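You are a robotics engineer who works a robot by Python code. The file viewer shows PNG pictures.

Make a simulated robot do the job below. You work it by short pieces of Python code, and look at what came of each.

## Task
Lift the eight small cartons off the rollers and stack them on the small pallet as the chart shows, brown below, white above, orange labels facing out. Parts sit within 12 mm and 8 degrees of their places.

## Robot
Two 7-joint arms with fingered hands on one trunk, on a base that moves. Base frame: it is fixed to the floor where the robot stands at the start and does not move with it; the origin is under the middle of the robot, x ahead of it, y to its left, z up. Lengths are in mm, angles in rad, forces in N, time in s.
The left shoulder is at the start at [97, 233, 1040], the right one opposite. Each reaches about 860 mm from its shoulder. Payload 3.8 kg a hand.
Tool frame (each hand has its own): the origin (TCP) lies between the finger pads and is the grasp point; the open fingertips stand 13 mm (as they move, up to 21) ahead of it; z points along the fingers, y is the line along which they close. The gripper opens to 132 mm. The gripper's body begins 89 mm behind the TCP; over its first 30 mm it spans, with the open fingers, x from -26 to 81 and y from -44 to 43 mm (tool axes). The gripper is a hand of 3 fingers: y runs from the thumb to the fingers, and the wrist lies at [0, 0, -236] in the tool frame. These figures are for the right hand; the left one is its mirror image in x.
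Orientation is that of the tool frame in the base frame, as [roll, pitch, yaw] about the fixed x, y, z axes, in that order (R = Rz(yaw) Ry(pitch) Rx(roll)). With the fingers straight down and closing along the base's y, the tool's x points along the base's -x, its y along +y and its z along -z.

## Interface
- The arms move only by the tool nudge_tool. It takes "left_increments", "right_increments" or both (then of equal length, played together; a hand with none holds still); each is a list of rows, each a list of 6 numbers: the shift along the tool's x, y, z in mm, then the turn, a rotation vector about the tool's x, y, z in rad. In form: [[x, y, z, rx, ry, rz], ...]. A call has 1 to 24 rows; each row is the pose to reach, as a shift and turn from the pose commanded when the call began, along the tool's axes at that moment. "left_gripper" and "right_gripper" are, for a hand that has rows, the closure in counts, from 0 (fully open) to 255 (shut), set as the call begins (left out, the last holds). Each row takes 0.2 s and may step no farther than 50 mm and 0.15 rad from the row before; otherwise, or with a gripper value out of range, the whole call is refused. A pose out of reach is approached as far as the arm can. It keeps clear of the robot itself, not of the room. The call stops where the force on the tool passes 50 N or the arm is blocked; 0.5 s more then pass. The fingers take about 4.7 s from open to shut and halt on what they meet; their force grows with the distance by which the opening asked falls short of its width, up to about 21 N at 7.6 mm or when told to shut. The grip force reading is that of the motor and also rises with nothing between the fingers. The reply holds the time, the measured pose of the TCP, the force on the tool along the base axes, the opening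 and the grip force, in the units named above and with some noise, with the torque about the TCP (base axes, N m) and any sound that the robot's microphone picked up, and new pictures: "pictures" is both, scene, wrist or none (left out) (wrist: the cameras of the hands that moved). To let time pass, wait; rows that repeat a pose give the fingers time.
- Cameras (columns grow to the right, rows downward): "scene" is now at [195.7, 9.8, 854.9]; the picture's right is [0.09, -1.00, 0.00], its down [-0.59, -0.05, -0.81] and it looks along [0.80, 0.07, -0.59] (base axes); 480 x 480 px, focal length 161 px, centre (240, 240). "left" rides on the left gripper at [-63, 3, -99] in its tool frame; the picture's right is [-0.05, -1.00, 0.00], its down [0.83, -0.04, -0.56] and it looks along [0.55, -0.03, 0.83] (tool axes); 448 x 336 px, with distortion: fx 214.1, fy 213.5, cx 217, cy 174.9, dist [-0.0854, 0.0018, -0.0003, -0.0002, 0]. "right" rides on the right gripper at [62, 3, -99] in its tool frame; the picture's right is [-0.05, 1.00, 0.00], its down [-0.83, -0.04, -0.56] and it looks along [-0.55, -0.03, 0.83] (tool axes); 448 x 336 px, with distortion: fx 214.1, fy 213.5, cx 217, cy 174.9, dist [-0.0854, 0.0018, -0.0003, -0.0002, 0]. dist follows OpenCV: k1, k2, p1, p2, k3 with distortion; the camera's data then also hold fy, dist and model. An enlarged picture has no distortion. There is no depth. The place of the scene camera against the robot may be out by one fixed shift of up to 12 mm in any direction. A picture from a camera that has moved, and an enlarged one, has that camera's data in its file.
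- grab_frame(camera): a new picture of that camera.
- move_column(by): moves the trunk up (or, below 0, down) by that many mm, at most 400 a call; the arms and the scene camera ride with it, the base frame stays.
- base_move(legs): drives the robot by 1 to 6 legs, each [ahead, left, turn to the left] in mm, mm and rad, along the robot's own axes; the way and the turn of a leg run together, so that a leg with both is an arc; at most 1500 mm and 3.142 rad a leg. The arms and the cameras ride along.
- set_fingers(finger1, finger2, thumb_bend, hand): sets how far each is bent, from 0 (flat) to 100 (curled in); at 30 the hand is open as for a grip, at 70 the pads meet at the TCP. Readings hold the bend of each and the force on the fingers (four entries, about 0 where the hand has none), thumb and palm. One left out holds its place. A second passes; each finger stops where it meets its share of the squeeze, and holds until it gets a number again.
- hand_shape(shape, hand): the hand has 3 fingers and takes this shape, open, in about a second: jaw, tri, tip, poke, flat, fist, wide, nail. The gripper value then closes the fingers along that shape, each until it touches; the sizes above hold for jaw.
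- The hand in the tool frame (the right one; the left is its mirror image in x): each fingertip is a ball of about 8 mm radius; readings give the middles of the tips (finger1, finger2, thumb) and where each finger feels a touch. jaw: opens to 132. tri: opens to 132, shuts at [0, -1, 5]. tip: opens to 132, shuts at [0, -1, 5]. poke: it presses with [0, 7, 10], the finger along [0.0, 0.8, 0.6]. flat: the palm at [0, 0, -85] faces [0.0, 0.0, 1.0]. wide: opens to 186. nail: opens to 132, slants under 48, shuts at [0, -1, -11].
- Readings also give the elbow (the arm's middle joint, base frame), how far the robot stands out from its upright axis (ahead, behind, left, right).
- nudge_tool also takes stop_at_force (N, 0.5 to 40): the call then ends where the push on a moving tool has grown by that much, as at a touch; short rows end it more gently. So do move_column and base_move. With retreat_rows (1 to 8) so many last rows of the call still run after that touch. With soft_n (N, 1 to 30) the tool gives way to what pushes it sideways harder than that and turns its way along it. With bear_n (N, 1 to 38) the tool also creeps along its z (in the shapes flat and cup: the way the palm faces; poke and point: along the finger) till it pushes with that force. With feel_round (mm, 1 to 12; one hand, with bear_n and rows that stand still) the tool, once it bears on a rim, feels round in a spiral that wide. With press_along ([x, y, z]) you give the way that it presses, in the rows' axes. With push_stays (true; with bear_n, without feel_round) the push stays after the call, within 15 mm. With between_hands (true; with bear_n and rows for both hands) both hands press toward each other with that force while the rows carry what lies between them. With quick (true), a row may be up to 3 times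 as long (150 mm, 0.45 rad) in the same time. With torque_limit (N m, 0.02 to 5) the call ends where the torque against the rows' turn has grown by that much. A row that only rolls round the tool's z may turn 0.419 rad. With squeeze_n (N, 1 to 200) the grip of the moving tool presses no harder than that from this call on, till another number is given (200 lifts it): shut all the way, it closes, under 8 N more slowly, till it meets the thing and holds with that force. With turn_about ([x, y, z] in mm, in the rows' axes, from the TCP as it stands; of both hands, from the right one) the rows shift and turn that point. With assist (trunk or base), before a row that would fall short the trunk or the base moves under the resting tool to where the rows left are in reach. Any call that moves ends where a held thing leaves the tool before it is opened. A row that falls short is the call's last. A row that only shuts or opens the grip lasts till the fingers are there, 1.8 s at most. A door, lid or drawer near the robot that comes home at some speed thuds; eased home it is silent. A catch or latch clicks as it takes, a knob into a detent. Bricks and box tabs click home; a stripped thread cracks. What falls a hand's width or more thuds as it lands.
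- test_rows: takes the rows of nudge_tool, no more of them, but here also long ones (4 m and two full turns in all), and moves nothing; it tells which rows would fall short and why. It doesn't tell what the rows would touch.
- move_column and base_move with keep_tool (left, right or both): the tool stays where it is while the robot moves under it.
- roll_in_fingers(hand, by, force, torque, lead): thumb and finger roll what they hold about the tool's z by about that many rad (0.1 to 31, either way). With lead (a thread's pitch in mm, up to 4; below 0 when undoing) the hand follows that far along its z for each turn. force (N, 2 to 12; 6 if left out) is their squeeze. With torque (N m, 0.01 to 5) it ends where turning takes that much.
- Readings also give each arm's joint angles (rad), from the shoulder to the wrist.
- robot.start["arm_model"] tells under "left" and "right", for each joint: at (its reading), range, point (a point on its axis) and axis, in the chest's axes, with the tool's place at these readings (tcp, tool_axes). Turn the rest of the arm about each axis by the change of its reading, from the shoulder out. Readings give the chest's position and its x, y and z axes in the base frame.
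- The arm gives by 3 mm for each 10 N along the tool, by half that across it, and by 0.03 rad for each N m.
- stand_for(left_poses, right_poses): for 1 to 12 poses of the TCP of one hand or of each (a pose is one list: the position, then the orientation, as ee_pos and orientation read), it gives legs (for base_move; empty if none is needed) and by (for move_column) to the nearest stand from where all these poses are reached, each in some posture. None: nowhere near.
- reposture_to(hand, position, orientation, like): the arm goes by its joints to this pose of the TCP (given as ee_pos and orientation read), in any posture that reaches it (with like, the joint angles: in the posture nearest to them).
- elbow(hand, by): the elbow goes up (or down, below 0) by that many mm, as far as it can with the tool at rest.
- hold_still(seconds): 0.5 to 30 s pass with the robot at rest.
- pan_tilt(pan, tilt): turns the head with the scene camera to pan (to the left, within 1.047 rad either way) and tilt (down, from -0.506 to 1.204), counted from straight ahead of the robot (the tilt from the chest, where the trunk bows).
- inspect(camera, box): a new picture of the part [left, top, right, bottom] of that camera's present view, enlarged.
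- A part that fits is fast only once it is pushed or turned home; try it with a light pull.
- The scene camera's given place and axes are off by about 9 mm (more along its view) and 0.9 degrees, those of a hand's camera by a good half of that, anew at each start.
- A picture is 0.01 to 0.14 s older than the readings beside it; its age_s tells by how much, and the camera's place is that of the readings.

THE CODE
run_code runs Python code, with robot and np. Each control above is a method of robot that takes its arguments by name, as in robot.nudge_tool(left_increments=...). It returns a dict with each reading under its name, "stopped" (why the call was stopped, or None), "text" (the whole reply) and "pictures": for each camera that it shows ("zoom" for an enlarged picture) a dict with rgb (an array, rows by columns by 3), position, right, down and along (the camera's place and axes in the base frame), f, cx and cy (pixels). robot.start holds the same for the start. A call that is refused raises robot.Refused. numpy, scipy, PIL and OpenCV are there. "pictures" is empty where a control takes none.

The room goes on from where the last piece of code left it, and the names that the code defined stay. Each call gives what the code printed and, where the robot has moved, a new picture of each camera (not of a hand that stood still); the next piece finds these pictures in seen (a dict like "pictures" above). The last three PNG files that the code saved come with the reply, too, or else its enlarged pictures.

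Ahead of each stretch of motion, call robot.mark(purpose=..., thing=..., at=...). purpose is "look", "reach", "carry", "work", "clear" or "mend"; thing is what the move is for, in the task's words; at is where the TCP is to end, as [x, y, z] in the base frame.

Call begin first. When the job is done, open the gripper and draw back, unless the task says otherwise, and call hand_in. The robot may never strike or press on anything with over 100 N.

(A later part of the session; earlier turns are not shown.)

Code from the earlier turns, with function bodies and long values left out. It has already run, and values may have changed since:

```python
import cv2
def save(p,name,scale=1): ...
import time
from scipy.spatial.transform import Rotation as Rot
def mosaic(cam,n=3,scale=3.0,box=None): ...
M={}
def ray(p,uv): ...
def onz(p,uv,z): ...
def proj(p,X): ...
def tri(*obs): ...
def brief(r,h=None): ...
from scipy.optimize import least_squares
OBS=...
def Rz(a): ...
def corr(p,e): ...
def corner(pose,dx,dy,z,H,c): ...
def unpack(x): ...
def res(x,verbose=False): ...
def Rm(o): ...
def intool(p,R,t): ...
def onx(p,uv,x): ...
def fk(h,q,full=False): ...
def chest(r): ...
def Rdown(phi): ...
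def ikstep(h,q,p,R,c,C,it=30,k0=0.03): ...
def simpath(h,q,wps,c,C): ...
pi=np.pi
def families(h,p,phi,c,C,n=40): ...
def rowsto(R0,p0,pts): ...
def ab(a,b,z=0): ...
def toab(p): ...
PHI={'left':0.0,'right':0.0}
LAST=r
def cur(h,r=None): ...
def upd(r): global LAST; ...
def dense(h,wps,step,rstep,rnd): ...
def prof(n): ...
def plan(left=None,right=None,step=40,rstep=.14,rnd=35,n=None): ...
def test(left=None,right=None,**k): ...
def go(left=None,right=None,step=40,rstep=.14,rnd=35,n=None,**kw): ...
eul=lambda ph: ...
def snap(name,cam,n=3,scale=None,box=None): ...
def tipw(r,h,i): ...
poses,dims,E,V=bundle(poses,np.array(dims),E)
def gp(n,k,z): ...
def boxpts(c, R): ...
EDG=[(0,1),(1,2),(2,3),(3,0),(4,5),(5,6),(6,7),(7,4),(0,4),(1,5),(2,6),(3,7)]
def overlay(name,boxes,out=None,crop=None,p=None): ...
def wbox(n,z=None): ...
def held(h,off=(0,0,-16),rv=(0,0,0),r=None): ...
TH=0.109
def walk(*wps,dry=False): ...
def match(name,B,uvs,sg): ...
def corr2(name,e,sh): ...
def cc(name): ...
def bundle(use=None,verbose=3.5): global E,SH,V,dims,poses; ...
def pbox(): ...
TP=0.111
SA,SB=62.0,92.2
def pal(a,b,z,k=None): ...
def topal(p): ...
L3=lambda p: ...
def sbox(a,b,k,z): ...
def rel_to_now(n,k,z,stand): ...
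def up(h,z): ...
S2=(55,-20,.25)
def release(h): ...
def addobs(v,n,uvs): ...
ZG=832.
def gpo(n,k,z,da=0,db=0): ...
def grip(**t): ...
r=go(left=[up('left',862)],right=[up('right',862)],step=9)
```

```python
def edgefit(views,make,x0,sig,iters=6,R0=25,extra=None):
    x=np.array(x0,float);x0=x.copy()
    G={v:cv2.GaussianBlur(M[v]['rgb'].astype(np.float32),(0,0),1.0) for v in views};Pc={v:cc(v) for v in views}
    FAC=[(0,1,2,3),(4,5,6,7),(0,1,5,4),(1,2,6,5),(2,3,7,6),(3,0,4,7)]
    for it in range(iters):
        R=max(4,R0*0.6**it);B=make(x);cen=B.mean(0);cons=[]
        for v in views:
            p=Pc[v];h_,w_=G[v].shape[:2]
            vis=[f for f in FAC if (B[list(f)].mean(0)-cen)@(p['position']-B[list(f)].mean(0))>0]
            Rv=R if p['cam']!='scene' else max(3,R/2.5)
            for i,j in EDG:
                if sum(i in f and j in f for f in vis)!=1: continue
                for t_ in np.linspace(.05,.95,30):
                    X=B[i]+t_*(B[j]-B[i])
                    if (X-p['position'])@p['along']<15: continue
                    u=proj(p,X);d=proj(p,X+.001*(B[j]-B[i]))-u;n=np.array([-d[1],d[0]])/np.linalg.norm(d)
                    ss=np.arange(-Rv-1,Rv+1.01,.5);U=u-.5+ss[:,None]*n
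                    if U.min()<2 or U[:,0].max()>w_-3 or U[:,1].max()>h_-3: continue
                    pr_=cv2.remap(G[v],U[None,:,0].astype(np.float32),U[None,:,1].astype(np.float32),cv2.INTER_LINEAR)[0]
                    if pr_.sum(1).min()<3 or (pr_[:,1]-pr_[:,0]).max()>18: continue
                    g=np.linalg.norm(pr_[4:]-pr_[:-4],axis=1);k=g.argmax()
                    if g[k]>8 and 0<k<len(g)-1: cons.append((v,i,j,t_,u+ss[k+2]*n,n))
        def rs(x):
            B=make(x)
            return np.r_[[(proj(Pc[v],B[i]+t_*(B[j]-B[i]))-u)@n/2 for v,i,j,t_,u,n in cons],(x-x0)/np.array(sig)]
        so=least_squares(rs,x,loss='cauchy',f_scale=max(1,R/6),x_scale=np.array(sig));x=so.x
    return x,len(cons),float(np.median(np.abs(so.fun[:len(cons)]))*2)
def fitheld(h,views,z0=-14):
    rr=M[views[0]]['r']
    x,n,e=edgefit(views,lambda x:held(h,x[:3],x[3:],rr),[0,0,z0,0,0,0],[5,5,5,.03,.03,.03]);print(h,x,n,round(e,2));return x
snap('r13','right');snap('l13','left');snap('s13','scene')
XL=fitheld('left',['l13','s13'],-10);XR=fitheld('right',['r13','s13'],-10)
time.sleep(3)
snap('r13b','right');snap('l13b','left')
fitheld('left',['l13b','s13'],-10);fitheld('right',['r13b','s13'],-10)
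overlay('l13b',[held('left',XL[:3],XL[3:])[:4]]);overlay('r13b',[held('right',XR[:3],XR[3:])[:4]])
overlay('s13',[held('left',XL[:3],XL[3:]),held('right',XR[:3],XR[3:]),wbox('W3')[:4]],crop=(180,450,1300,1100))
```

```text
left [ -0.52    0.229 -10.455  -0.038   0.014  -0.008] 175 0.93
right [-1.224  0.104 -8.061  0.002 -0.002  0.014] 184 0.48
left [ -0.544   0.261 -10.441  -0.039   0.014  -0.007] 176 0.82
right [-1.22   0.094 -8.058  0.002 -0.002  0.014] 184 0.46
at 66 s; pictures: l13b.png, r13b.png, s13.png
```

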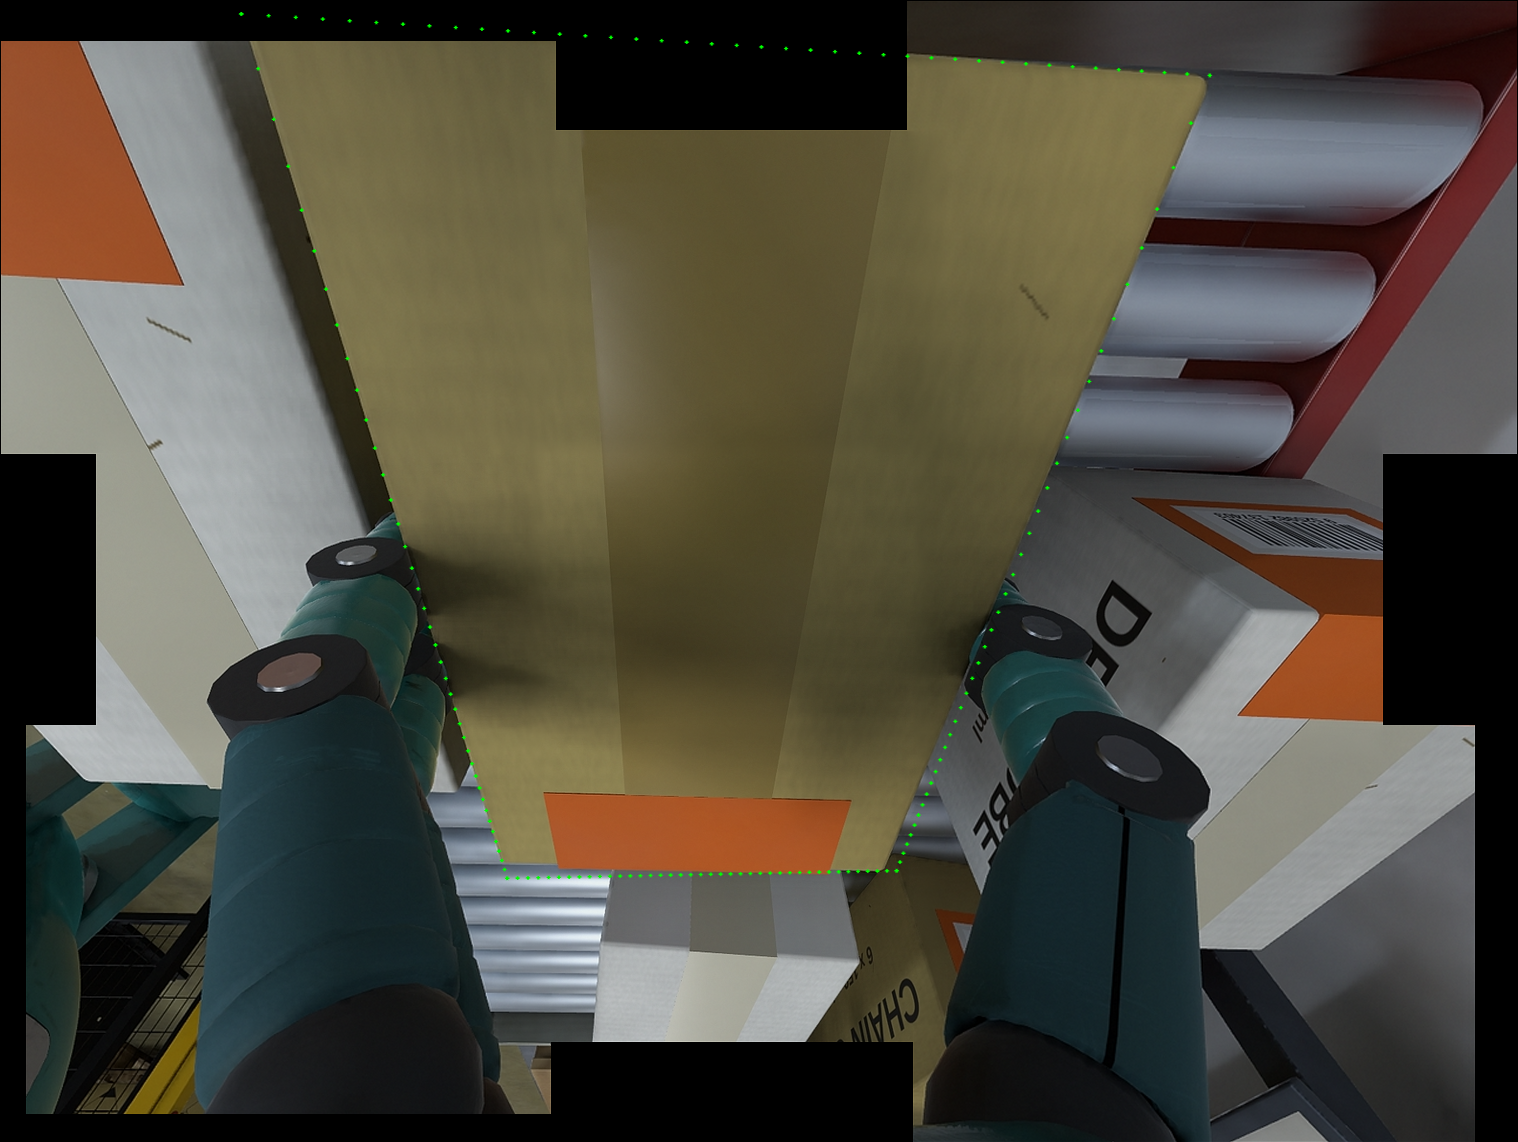

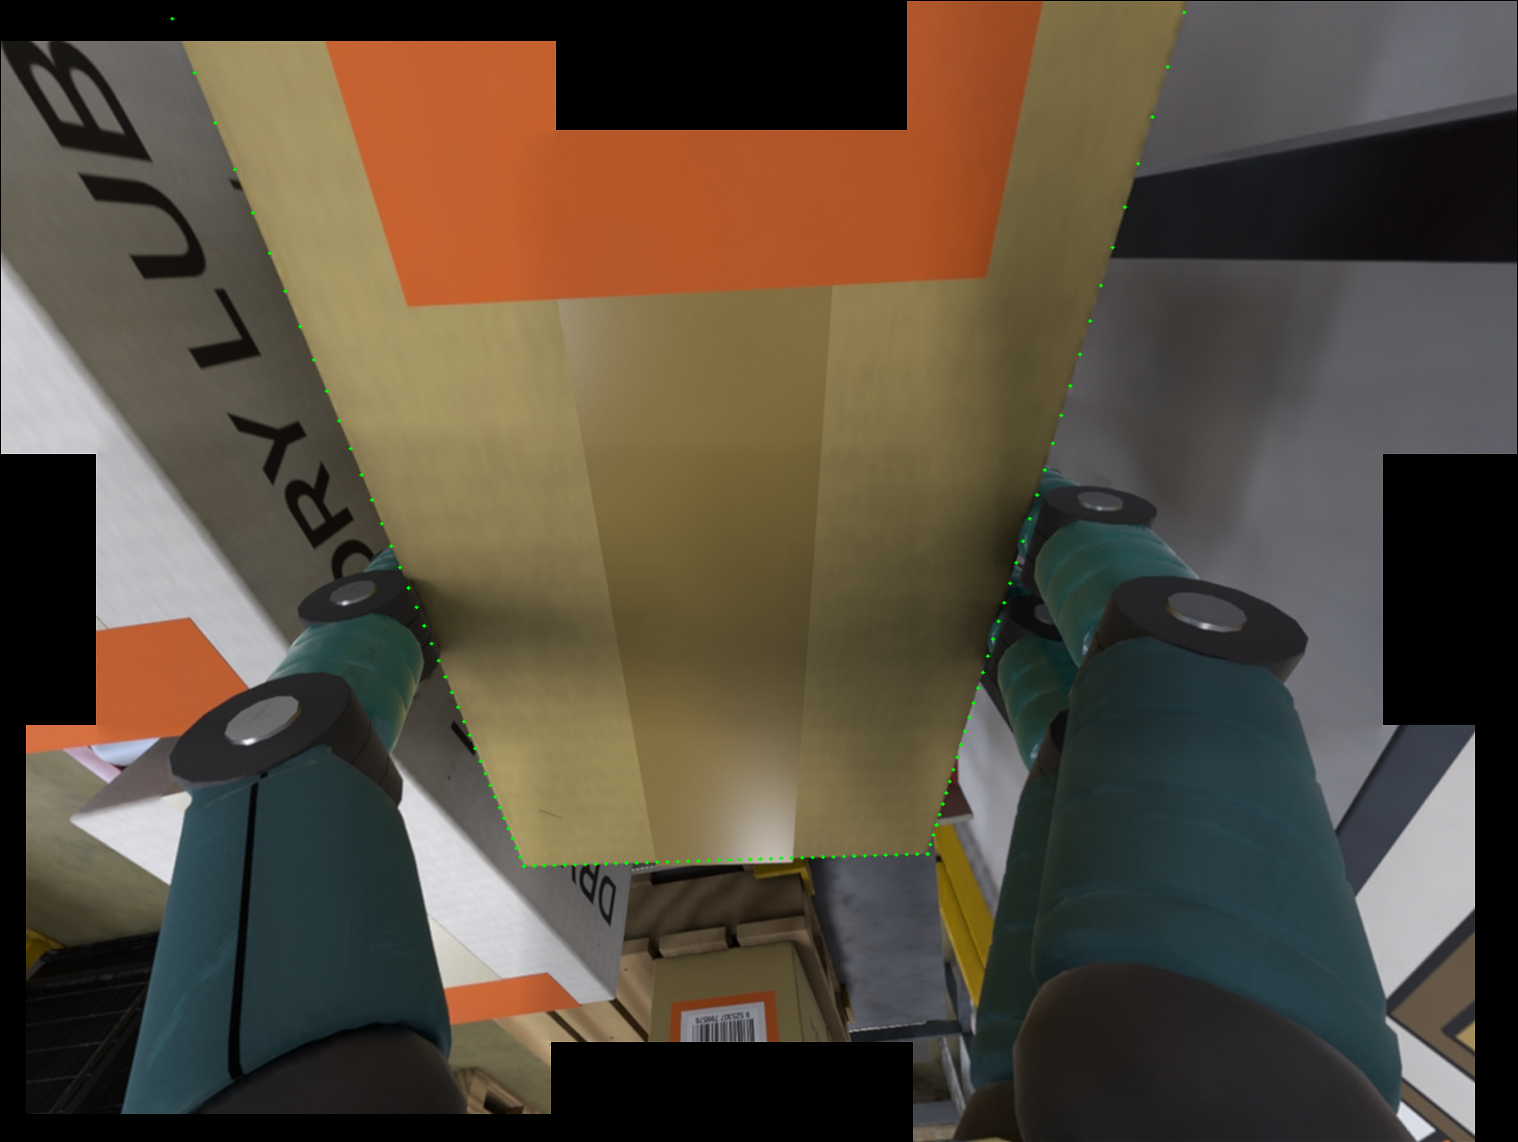

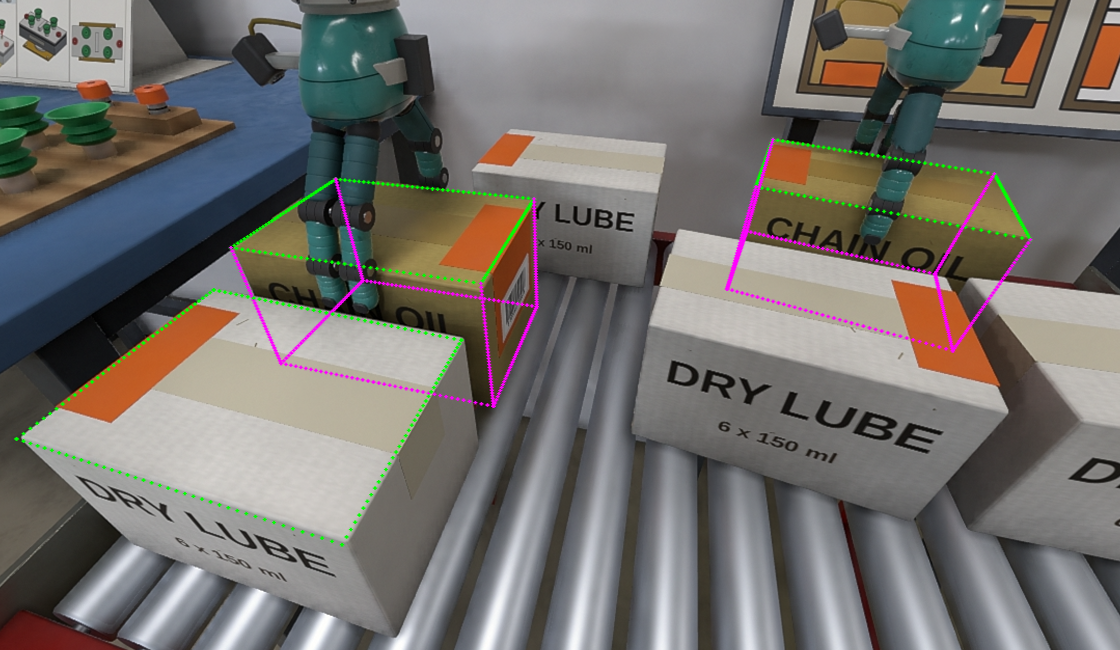

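```python
r=go(left=[up('left',968)],right=[up('right',968)],step=20,left_gripper=255,right_gripper=255);brief(r)
for h in PHI: print(r.get(h+'_touch'),r[h+'_fingertips'])
snap('r14','right');snap('l14','left');snap('s14','scene')
XL=fitheld('left',['l14','s14'],-8.5);XR=fitheld('right',['r14','s14'],-8)
overlay('s14',[held('left',XL[:3],XL[3:]),held('right',XR[:3],XR[3:])],crop=(180,300,1400,950))
save(np.hstack([M['l13']['rgb'][650:950,450:950],M['l14']['rgb'][650:950,450:950]]),'l14.png');save(np.hstack([M['r13']['rgb'][650:950,450:950],M['r14']['rgb'][650:950,450:950]]),'r14.png')
```

```text
time 69.0; stopped None; robot x, y, heading [57.8, -17.5, 0.358]; chest position [44.3, -21.7, 1180.4]; trunk travel left (down, up) [-479.0, 3.0]; 
left {'ee_pos': [496.0, 264.5, 969.2], 'orientation': [3.136, 0.001, -1.47], 'force': [0.6, 0.0, -10.5], 'torque': [-0.02, -0.01, 0.0], 'opening': 122.3, 'finger_force': 20.7, 'finger forces': [8.8, 8.7, 0.0, 0.0, 17.7, 0.1], 'joint angles': [1.688, 0.799, -1.408, 1.482, -1.442, 1.473, 0.768], 'elbow': [241.5, 426.6, 1231.0]}
right {'ee_pos': [699.9, -75.6, 967.2], 'orientation': [-3.139, -0.001, 1.469], 'force': [-0.3, 0.2, -11.3], 'torque': [-0.05, -0.02, 0.0], 'opening': 123.8, 'finger_force': 21.1, 'finger forces': [8.9, 9.6, 0.0, 0.0, 18.6, 0.0], 'joint angles': [1.545, 0.939, -1.274, 1.117, -1.51, 1.555, -2.18], 'elbow': [485.7, -283.2, 1205.6]}
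  >> left joints allow a turn about the tool's z of: [3.665, -2.269]
  >> right joints allow a turn about the tool's z of: [5.236, -0.698]
  >> stops so far: 1
[[-11.9, 60.2, -4.1], [11.9, 60.9, -4.2], [-0.1, -57.3, 1.1]] [[-11.2, 67.9, 6.9], [11.7, 67.4, 6.8], [-0.1, -63.7, 5.9]]
[[11.5, 59.5, 0.0], [-11.3, 59.8, -1.0], [-0.1, -59.6, -5.7]] [[12.1, 66.6, 6.7], [-11.8, 64.8, 8.3], [0.0, -65.2, 5.8]]
left [ -0.95    1.92  -10.648  -0.005   0.014  -0.006] 174 1.11
right [-0.491  1.637 -8.706  0.002  0.001  0.013] 230 0.49
at 69 s; pictures: scene, right, left, s14.png, l14.png, r14.png
```

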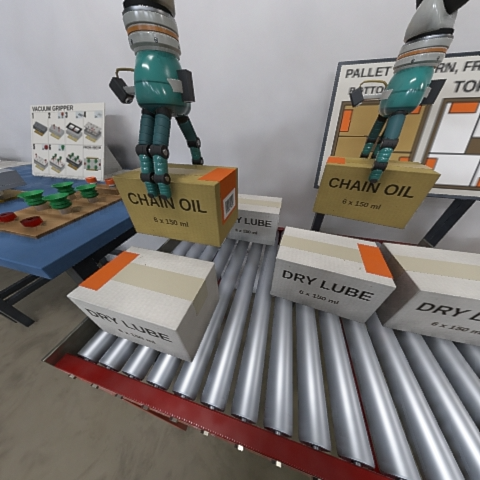

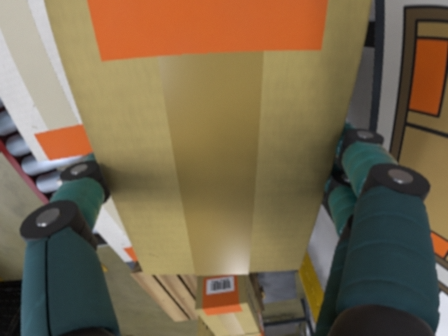

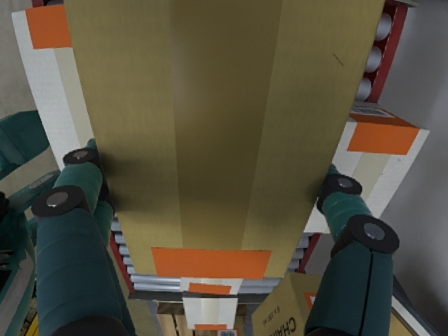

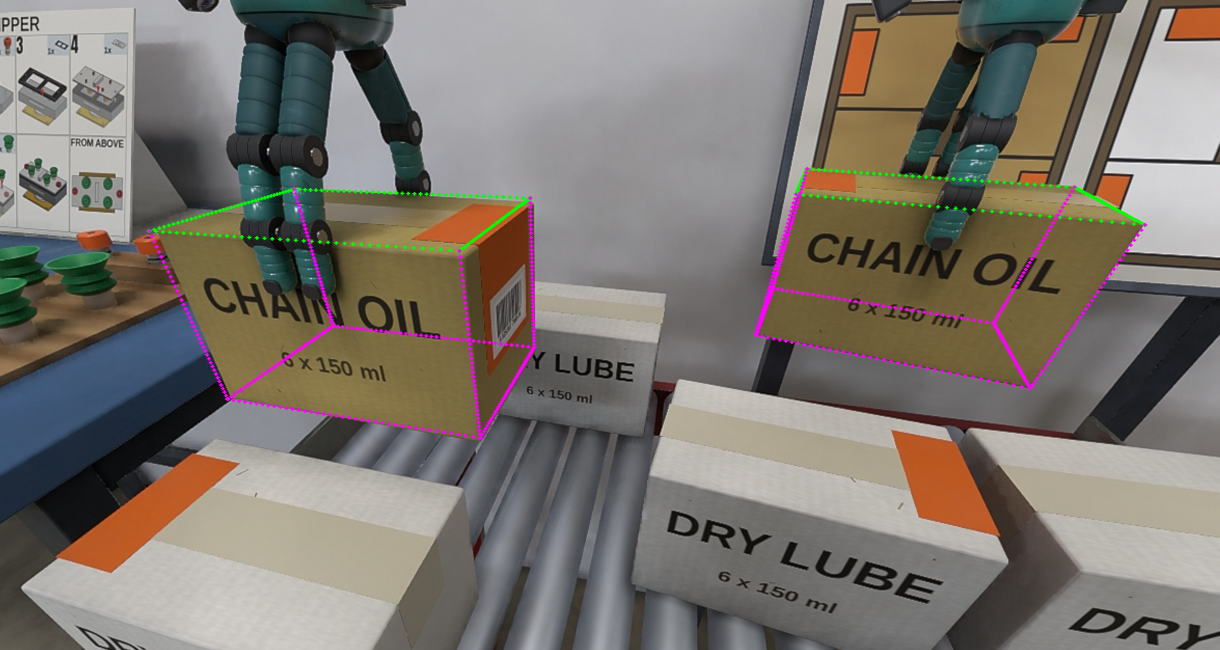

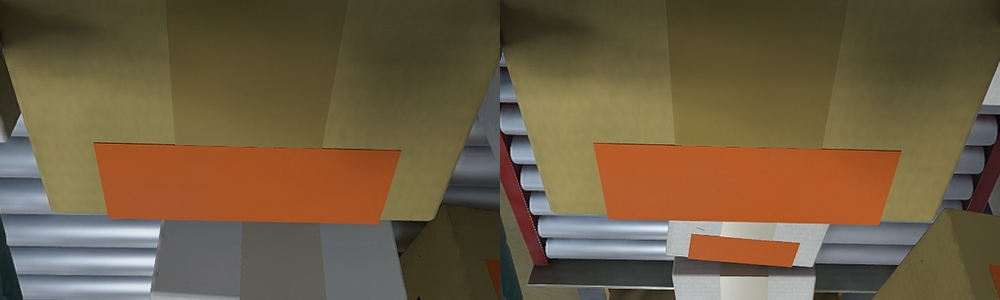

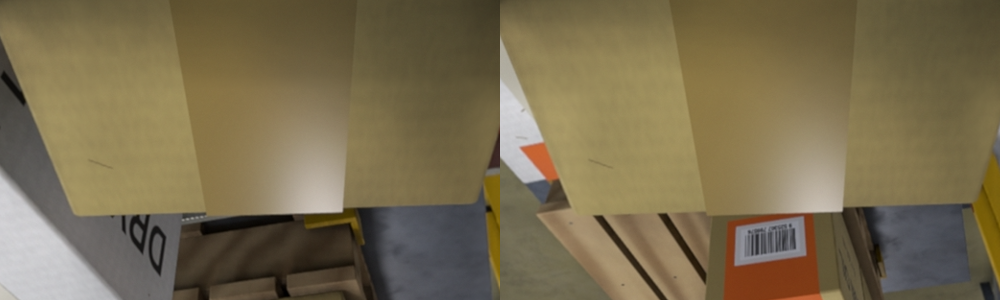

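```python
def rel_pose(w,stand):
    a,b,dh=stand;x,y,h=LAST['robot x, y, heading']
    d=Rz(-TH-dh)@(np.array(w[:3])-ab(a,b))
    return np.r_[np.array([x,y,0])+Rz(h)@d,w[3]-TH-dh+h]
S3=(-45,-660,0)
walk((-55,-290,0),S3,dry=True)
r=go(left=[rel_pose(pal(-SA-12,SB+3,975,0),S3)],right=[rel_pose(pal(-SB-23,-SA-65,975,1),S3)],step=30,rstep=.13);brief(r)
assert not r['stopped'] and r['left_force'][2]<-8 and r['right_force'][2]<-8
for h in PHI: print(r.get(h+'_touch'),r[h+'_fingertips'])
r=walk((-55,-290,0),S3);brief(r)
snap('r15','right');snap('l15','left');snap('s15','scene')
XL=fitheld('left',['l15','s15'],-9);XR=fitheld('right',['r15','s15'],-8)
overlay('s15',[held('left',XL[:3],XL[3:]),held('right',XR[:3],XR[3:]),pbox(),sbox(SA,-SB,2,848.5),sbox(SB,SA,1,848.5)],crop=(340,200,1440,1100))
```

```text
leg [-143. -251.] -0.249 min leg dist 310
leg [  10. -370.] 0.0 min leg dist 318
time 74.2; stopped None; robot x, y, heading [57.9, -17.5, 0.358]; chest position [44.6, -21.5, 1180.1]; trunk travel left (down, up) [-479.0, 3.0]; 
left {'ee_pos': [481.3, 174.8, 975.1], 'orientation': [-3.139, 0.008, -2.781], 'force': [0.0, -0.2, -10.8], 'torque': [0.0, 0.02, -0.03], 'opening': 122.3, 'finger_force': 20.4, 'finger forces': [8.9, 8.9, 0.0, 0.0, 17.7, 0.0], 'joint angles': [1.717, 0.665, -1.363, 1.574, -1.473, 1.496, -0.305], 'elbow': [271.8, 389.2, 1229.2]}
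right {'ee_pos': [523.3, -46.1, 976.4], 'orientation': [3.139, -0.003, -1.209], 'force': [0.0, 0.4, -9.8], 'torque': [-0.03, -0.03, 0.01], 'opening': 123.7, 'finger_force': 20.9, 'finger forces': [8.8, 9.2, 0.0, 0.0, 18.3, 0.0], 'joint angles': [1.578, 1.145, -1.314, 1.939, -1.463, 1.485, 1.122], 'elbow': [468.1, -340.7, 1236.9]}
  >> left joints allow a turn about the tool's z of: [2.618, -3.316]
  >> right joints allow a turn about the tool's z of: [1.92, -4.014]
  >> stops so far: 1
[[-11.8, 61.3, -4.7], [11.9, 60.4, -3.9], [-0.6, -56.9, 0.6]] [[-11.2, 67.9, 6.9], [11.7, 67.4, 6.8], [-0.1, -63.7, 5.9]]
[[12.1, 59.6, 1.2], [-11.4, 59.0, -0.2], [-0.2, -59.2, -6.8]] [[11.3, 64.5, 6.9], [-11.8, 64.8, 8.3], [0.0, -65.2, 5.8]]
leg [-143. -251.] -0.249 min leg dist 310
leg [  10. -370.] 0.0 min leg dist 318
landed ab [ -49.385 -659.944] -0.007000000000000006
time 80.5; stopped None; robot x, y, heading [22.7, -661.4, 0.102]; chest position [11.4, -663.1, 1181.5]; trunk travel left (down, up) [-478.0, 3.0]; 
left {'ee_pos': [482.8, -581.1, 974.6], 'orientation': [-3.14, 0.006, -3.029], 'force': [-0.2, 0.4, -10.4], 'torque': [-0.05, 0.01, 0.01], 'opening': 122.3, 'finger_force': 20.7, 'finger forces': [9.0, 9.0, 0.1, 0.0, 17.8, 0.0], 'joint angles': [1.716, 0.665, -1.363, 1.576, -1.473, 1.496, -0.304], 'elbow': [330.6, -324.8, 1227.9]}
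right {'ee_pos': [469.2, -805.6, 975.4], 'orientation': [3.139, -0.001, -1.459], 'force': [-0.1, 0.7, -11.5], 'torque': [-0.04, -0.02, -0.03], 'opening': 124.2, 'finger_force': 20.9, 'finger forces': [10.1, 8.5, 0.0, 0.0, 18.5, 0.1], 'joint angles': [1.578, 1.145, -1.314, 1.937, -1.463, 1.485, 1.122], 'elbow': [340.8, -1078.0, 1235.9]}
  >> stops so far: 1
left [-2.137  0.452 -8.856 -0.012 -0.007  0.01 ] 200 0.91
right [ 0.646  0.717 -8.013  0.022 -0.01   0.015] 186 0.54
at 80 s; pictures: scene, right, left, r15.png, l15.png, s15.png
```

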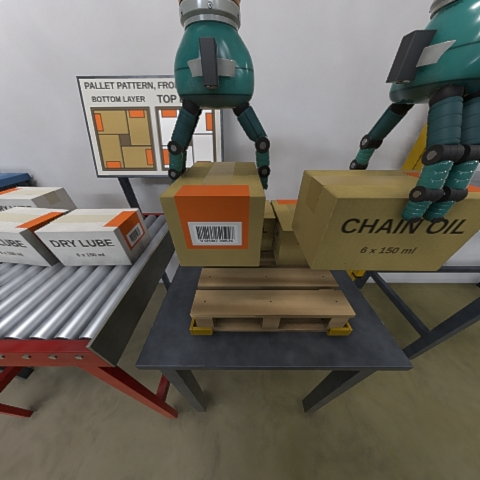

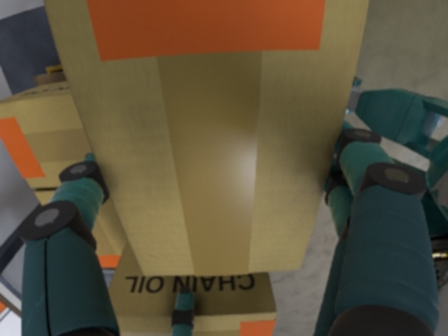

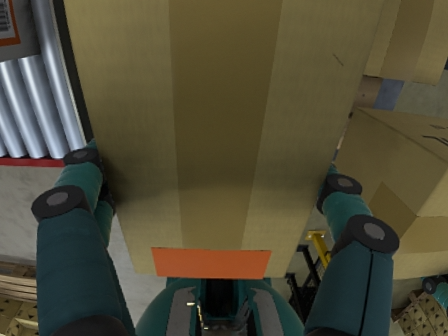

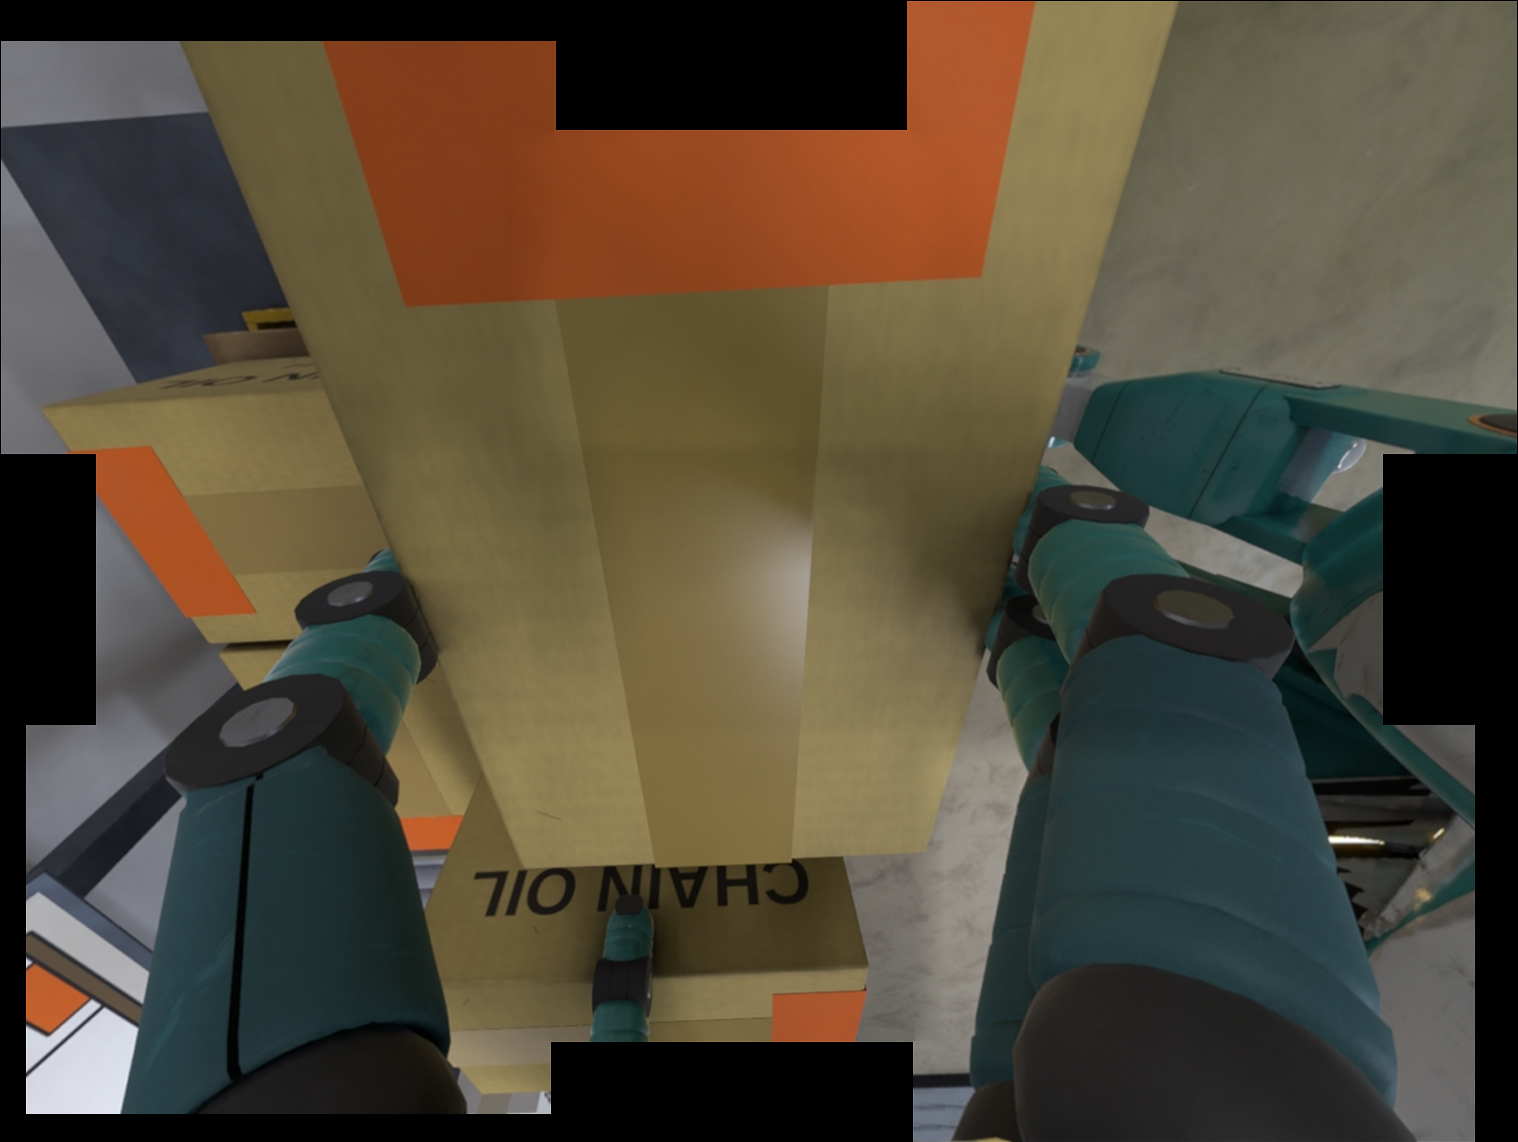

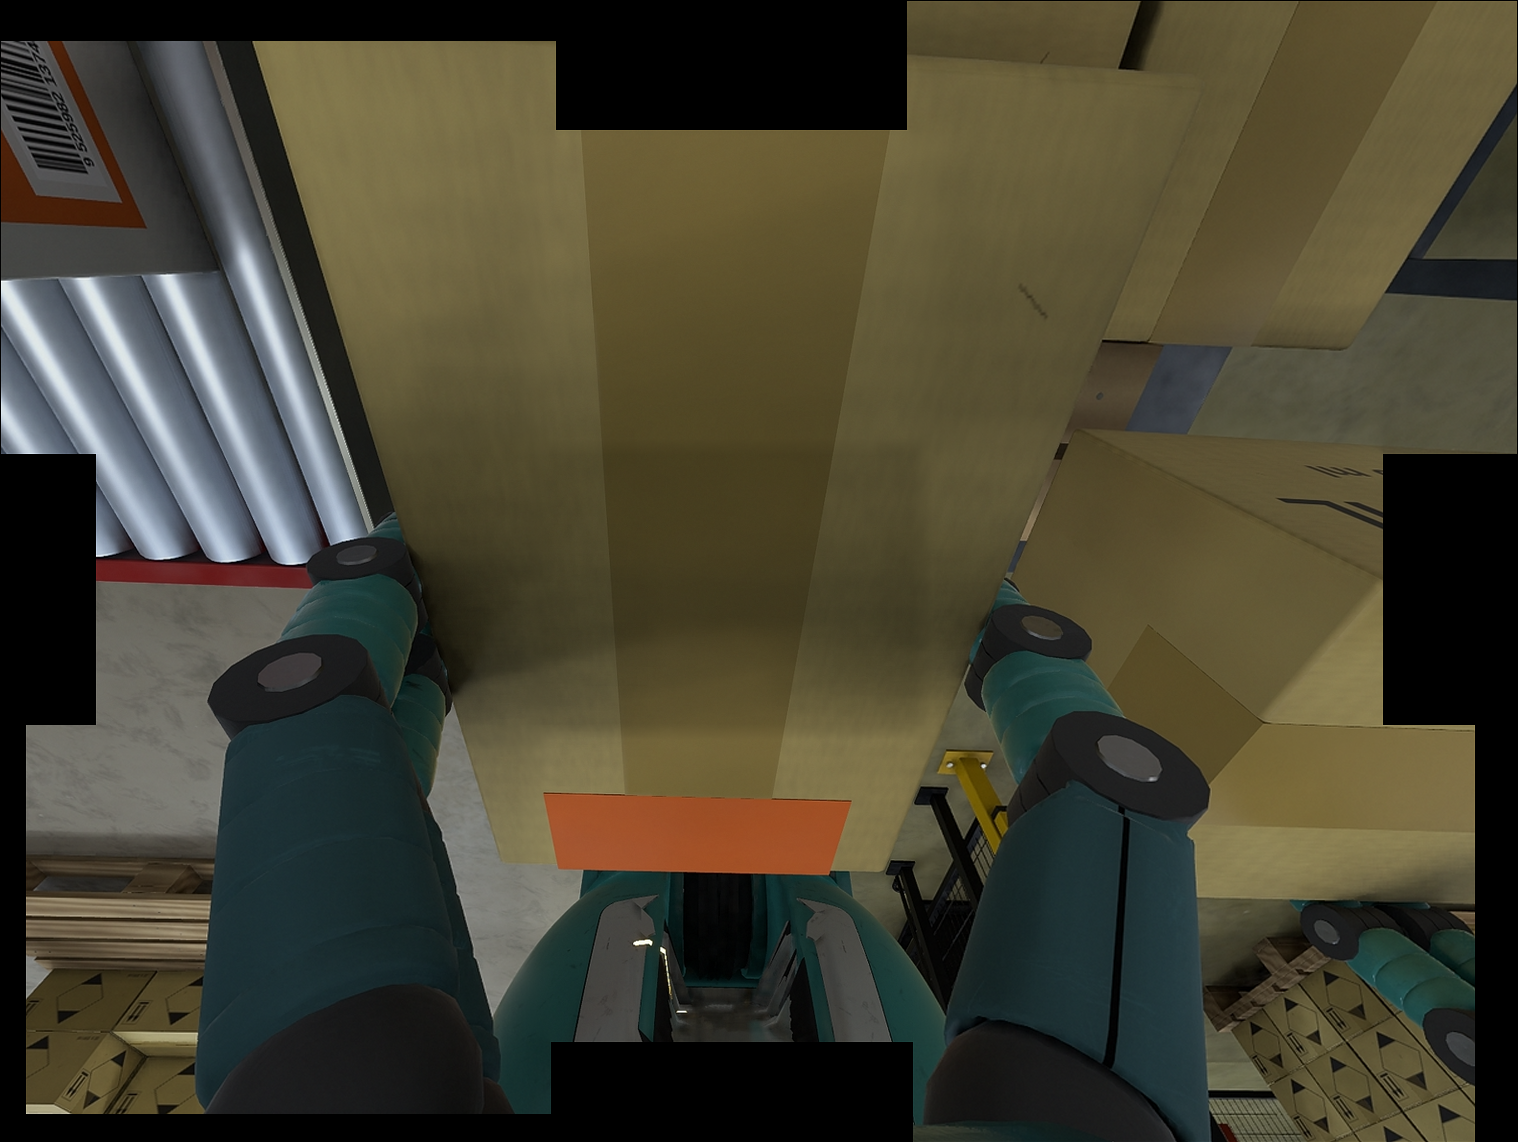

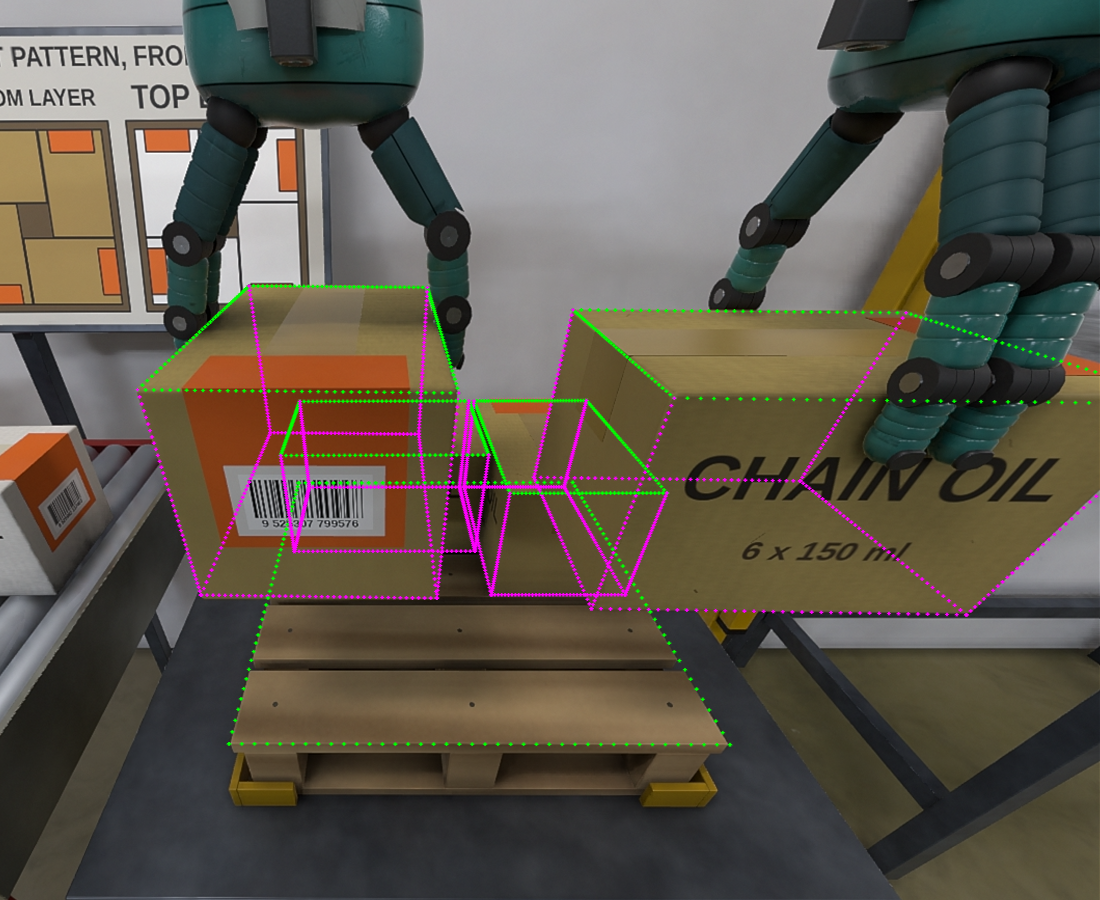

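```python
def tgt(X,a,b,k,zs,da=0,db=0,dz=0):
    ph=TP+k*pi/2+X[5]
    o=Rdown(ph)@(X[:3]+Rot.from_rotvec(X[3:]).as_matrix()@np.array([0,0,107.9]))
    return np.r_[pal(a+da,b+db,zs+dz)-o,ph]
ZP=740.8
XL=np.array([-1.4,.8,-8.9,-.006,0,.004])
robot.mark(purpose="carry",thing="brown carton to the near left place, bottom layer",at=L3(tgt(XL,-SA,SB,0,ZP)))
r=go(left=[tgt(XL,-SA,SB,0,ZP,da=-12,dz=45),tgt(XL,-SA,SB,0,ZP,dz=12),tgt(XL,-SA,SB,0,ZP,dz=5)],step=25,rnd=15);brief(r,'left');print(topal(r['left_ee_pos']))
assert not r['stopped']
r=go(left=[tgt(XL,-SA,SB,0,ZP,dz=-3)],step=3,stop_at_force=9);brief(r,'left');print(topal(r['left_ee_pos']))
snap('s16','scene',2,4,[120,120,400,380]);overlay('s16',[sbox(-SA,SB,0,848.5)])
```

```text
time 82.5; stopped None; robot x, y, heading [22.7, -661.7, 0.102]; chest position [11.9, -663.9, 1180.9]; trunk travel left (down, up) [-478.0, 3.0]; 
left {'ee_pos': [498.3, -583.3, 843.4], 'orientation': [-3.14, 0.001, -3.029], 'force': [-0.2, -0.3, -10.5], 'torque': [-0.03, 0.03, 0.01], 'opening': 122.3, 'finger_force': 20.9, 'finger forces': [8.9, 8.9, 0.0, 0.0, 17.8, 0.0], 'joint angles': [1.532, 0.543, -1.473, 1.428, -1.639, 1.321, -0.361], 'elbow': [337.8, -340.5, 1155.1]}
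  >> left joints allow a turn about the tool's z of: [2.618, -3.316]
  >> stops so far: 1
[-61.281  89.338 843.4  ]
time 83.7; stopped None; robot x, y, heading [22.7, -661.7, 0.102]; chest position [11.5, -664.1, 1181.0]; trunk travel left (down, up) [-478.0, 3.0]; 
left {'ee_pos': [494.8, -582.2, 839.9], 'orientation': [-3.14, 0.003, -3.029], 'force': [0.7, -1.5, -5.7], 'torque': [-0.02, 0.02, -0.02], 'opening': 122.3, 'finger_force': 20.2, 'finger forces': [8.5, 8.6, 0.0, 0.0, 18.0, 0.0], 'joint angles': [1.524, 0.546, -1.478, 1.436, -1.648, 1.314, -0.356], 'elbow': [338.7, -339.3, 1154.3]}
  >> left joints allow a turn about the tool's z of: [2.618, -3.316]
  >> stops so far: 1
[-64.638  90.819 839.9  ]
at 84 s; pictures: scene, left, s16.png
```

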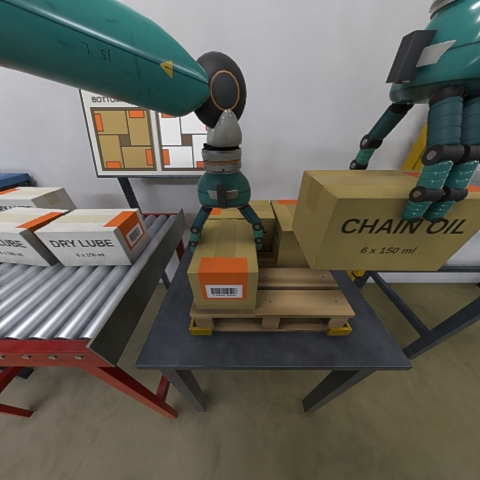

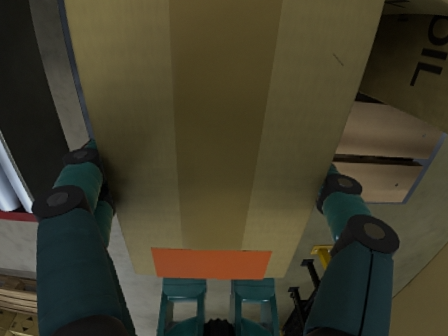

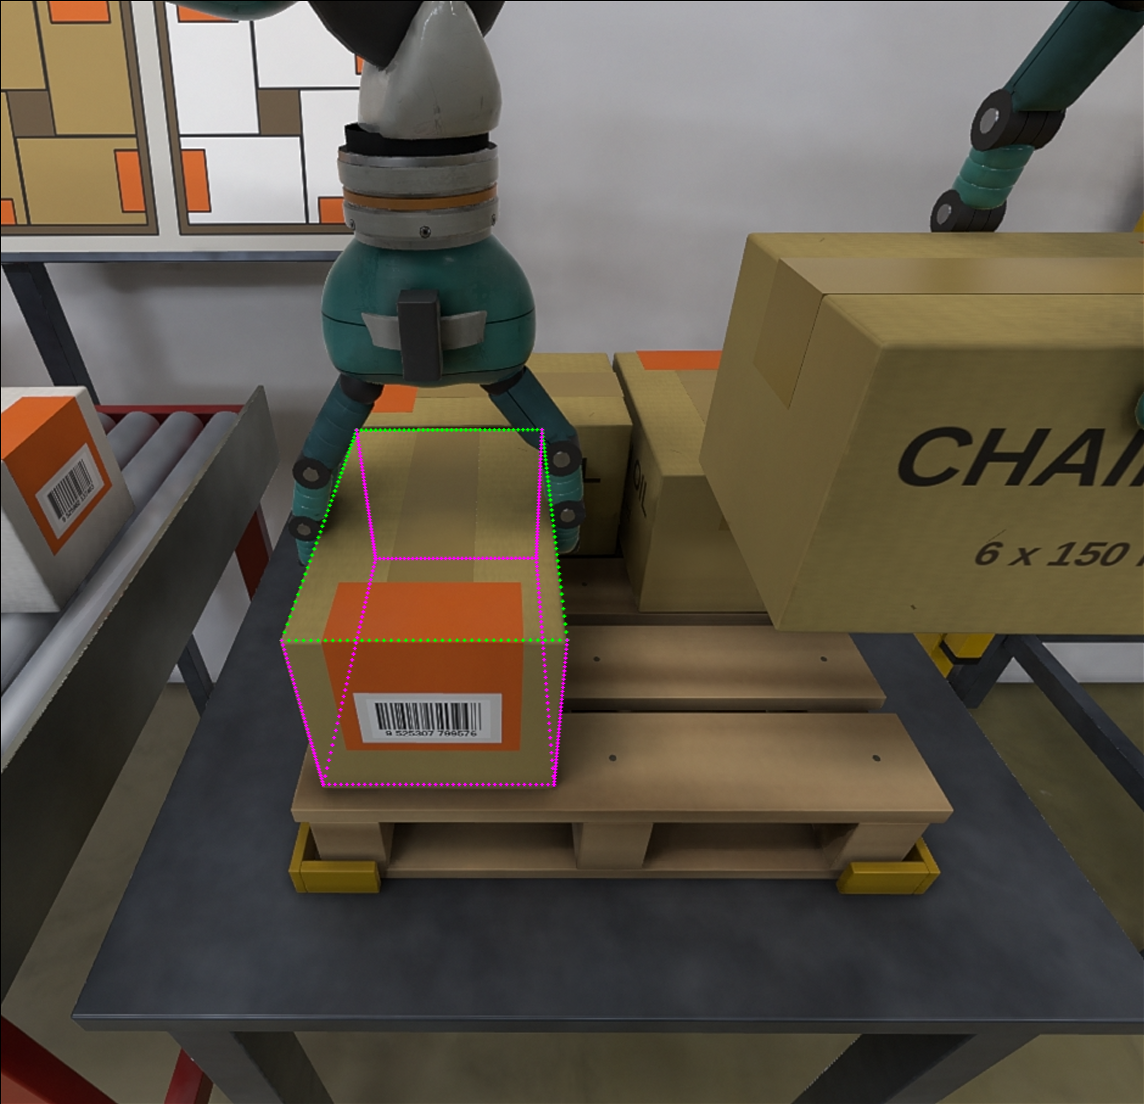

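```python
S4=(-35,-220,0)
TL=rel_to_now('W2',1,910,S4)
robot.mark(purpose="clear",thing="brown carton on the near left place",at=L3(TL))
r=release('left');assert r['left_opening']>127
r=go(left=[up('left',895),TL],step=35,rnd=20);brief(r,'left')
XR=np.array([0,.6,-8.1,.012,-.003,.014])
robot.mark(purpose="carry",thing="brown carton to the near right place, bottom layer",at=L3(tgt(XR,-SB,-SA,1,ZP,da=-24)))
r=go(right=[tgt(XR,-SB,-SA,1,ZP,da=-25,db=-15,dz=45),tgt(XR,-SB,-SA,1,ZP,da=-24,db=-2,dz=12),tgt(XR,-SB,-SA,1,ZP,da=-24,db=-1,dz=5)],step=25,rnd=15);brief(r,'right');print(topal(r['right_ee_pos']))
assert not r['stopped']
r=go(right=[tgt(XR,-SB,-SA,1,ZP,da=-24,dz=-3)],step=3,stop_at_force=9);brief(r,'right');print(topal(r['right_ee_pos']))
snap('s17','scene',2,4,[120,120,400,380]);overlay('s17',[sbox(-SA,SB,0,848.5),sbox(-SB-24,-SA,1,848.5)])
snap('l17','left');overlay('l17',[b[:4] for b in [sbox(-SA,SB,0,848.5),sbox(-SB-24,-SA,1,848.5),sbox(SA,-SB,2,848.5),sbox(SB,SA,1,848.5),pbox()]])
```

```text
time 89.8; stopped None; robot x, y, heading [22.7, -661.7, 0.102]; chest position [10.7, -663.8, 1181.3]; trunk travel left (down, up) [-478.0, 3.0]; 
left {'ee_pos': [566.6, -458.7, 909.1], 'orientation': [3.138, 0.003, -1.584], 'force': [-0.1, 0.4, 0.6], 'torque': [-0.01, -0.04, -0.02], 'opening': 131.6, 'finger_force': 0.1, 'finger forces': [0.0, 0.1, 0.0, 0.0, 0.0, 0.1], 'joint angles': [1.573, 0.724, -1.4, 1.216, -1.518, 1.424, 0.689], 'elbow': [322.3, -289.9, 1189.3]}
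  >> left joints allow a turn about the tool's z of: [3.665, -2.269]
  >> stops so far: 1
time 92.6; stopped None; robot x, y, heading [22.7, -661.7, 0.102]; chest position [10.7, -663.7, 1181.3]; trunk travel left (down, up) [-478.0, 3.0]; 
right {'ee_pos': [460.9, -740.5, 846.0], 'orientation': [-3.136, 0.004, -1.442], 'force': [0.8, -0.9, -10.9], 'torque': [-0.01, -0.02, -0.02], 'opening': 124.2, 'finger_force': 20.9, 'finger forces': [9.6, 8.8, 0.0, 0.1, 18.2, 0.1], 'joint angles': [1.414, 0.867, -1.431, 1.826, -1.724, 1.325, 1.248], 'elbow': [373.9, -1019.6, 1157.9]}
  >> right joints allow a turn about the tool's z of: [1.745, -4.189]
  >> stops so far: 1
[-115.864  -62.752  846.   ]
time 94.3; stopped stopped in row 5 (right hand): the force on the tool changed by as much as was asked; the commanded pose now lies on the row's line, as far along as the tool got; robot x, y, heading [22.7, -661.7, 0.102]; chest position [10.6, -663.6, 1181.2]; trunk travel left (down, up) [-478.0, 3.0]; 
right {'ee_pos': [460.0, -740.8, 840.3], 'orientation': [3.134, -0.004, -1.443], 'force': [-0.6, -0.4, -7.4], 'torque': [-0.01, 0.08, 0.02], 'opening': 124.1, 'finger_force': 21.3, 'finger forces': [8.9, 8.4, 0.0, 0.0, 18.0, 0.0], 'joint angles': [1.412, 0.853, -1.435, 1.808, -1.721, 1.332, 1.243], 'elbow': [377.2, -1014.2, 1156.1]}
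  >> right joints allow a turn about the tool's z of: [1.745, -4.189]
  >> stops so far: 1
  >> stopped in row 5 (right hand): the force on the tool changed by as much as was asked; the commanded pose now lies on the row's line, as far along as the tool got
[-116.792  -62.95   840.3  ]
at 94 s; pictures: scene, right, left, s17.png, l17.png
```

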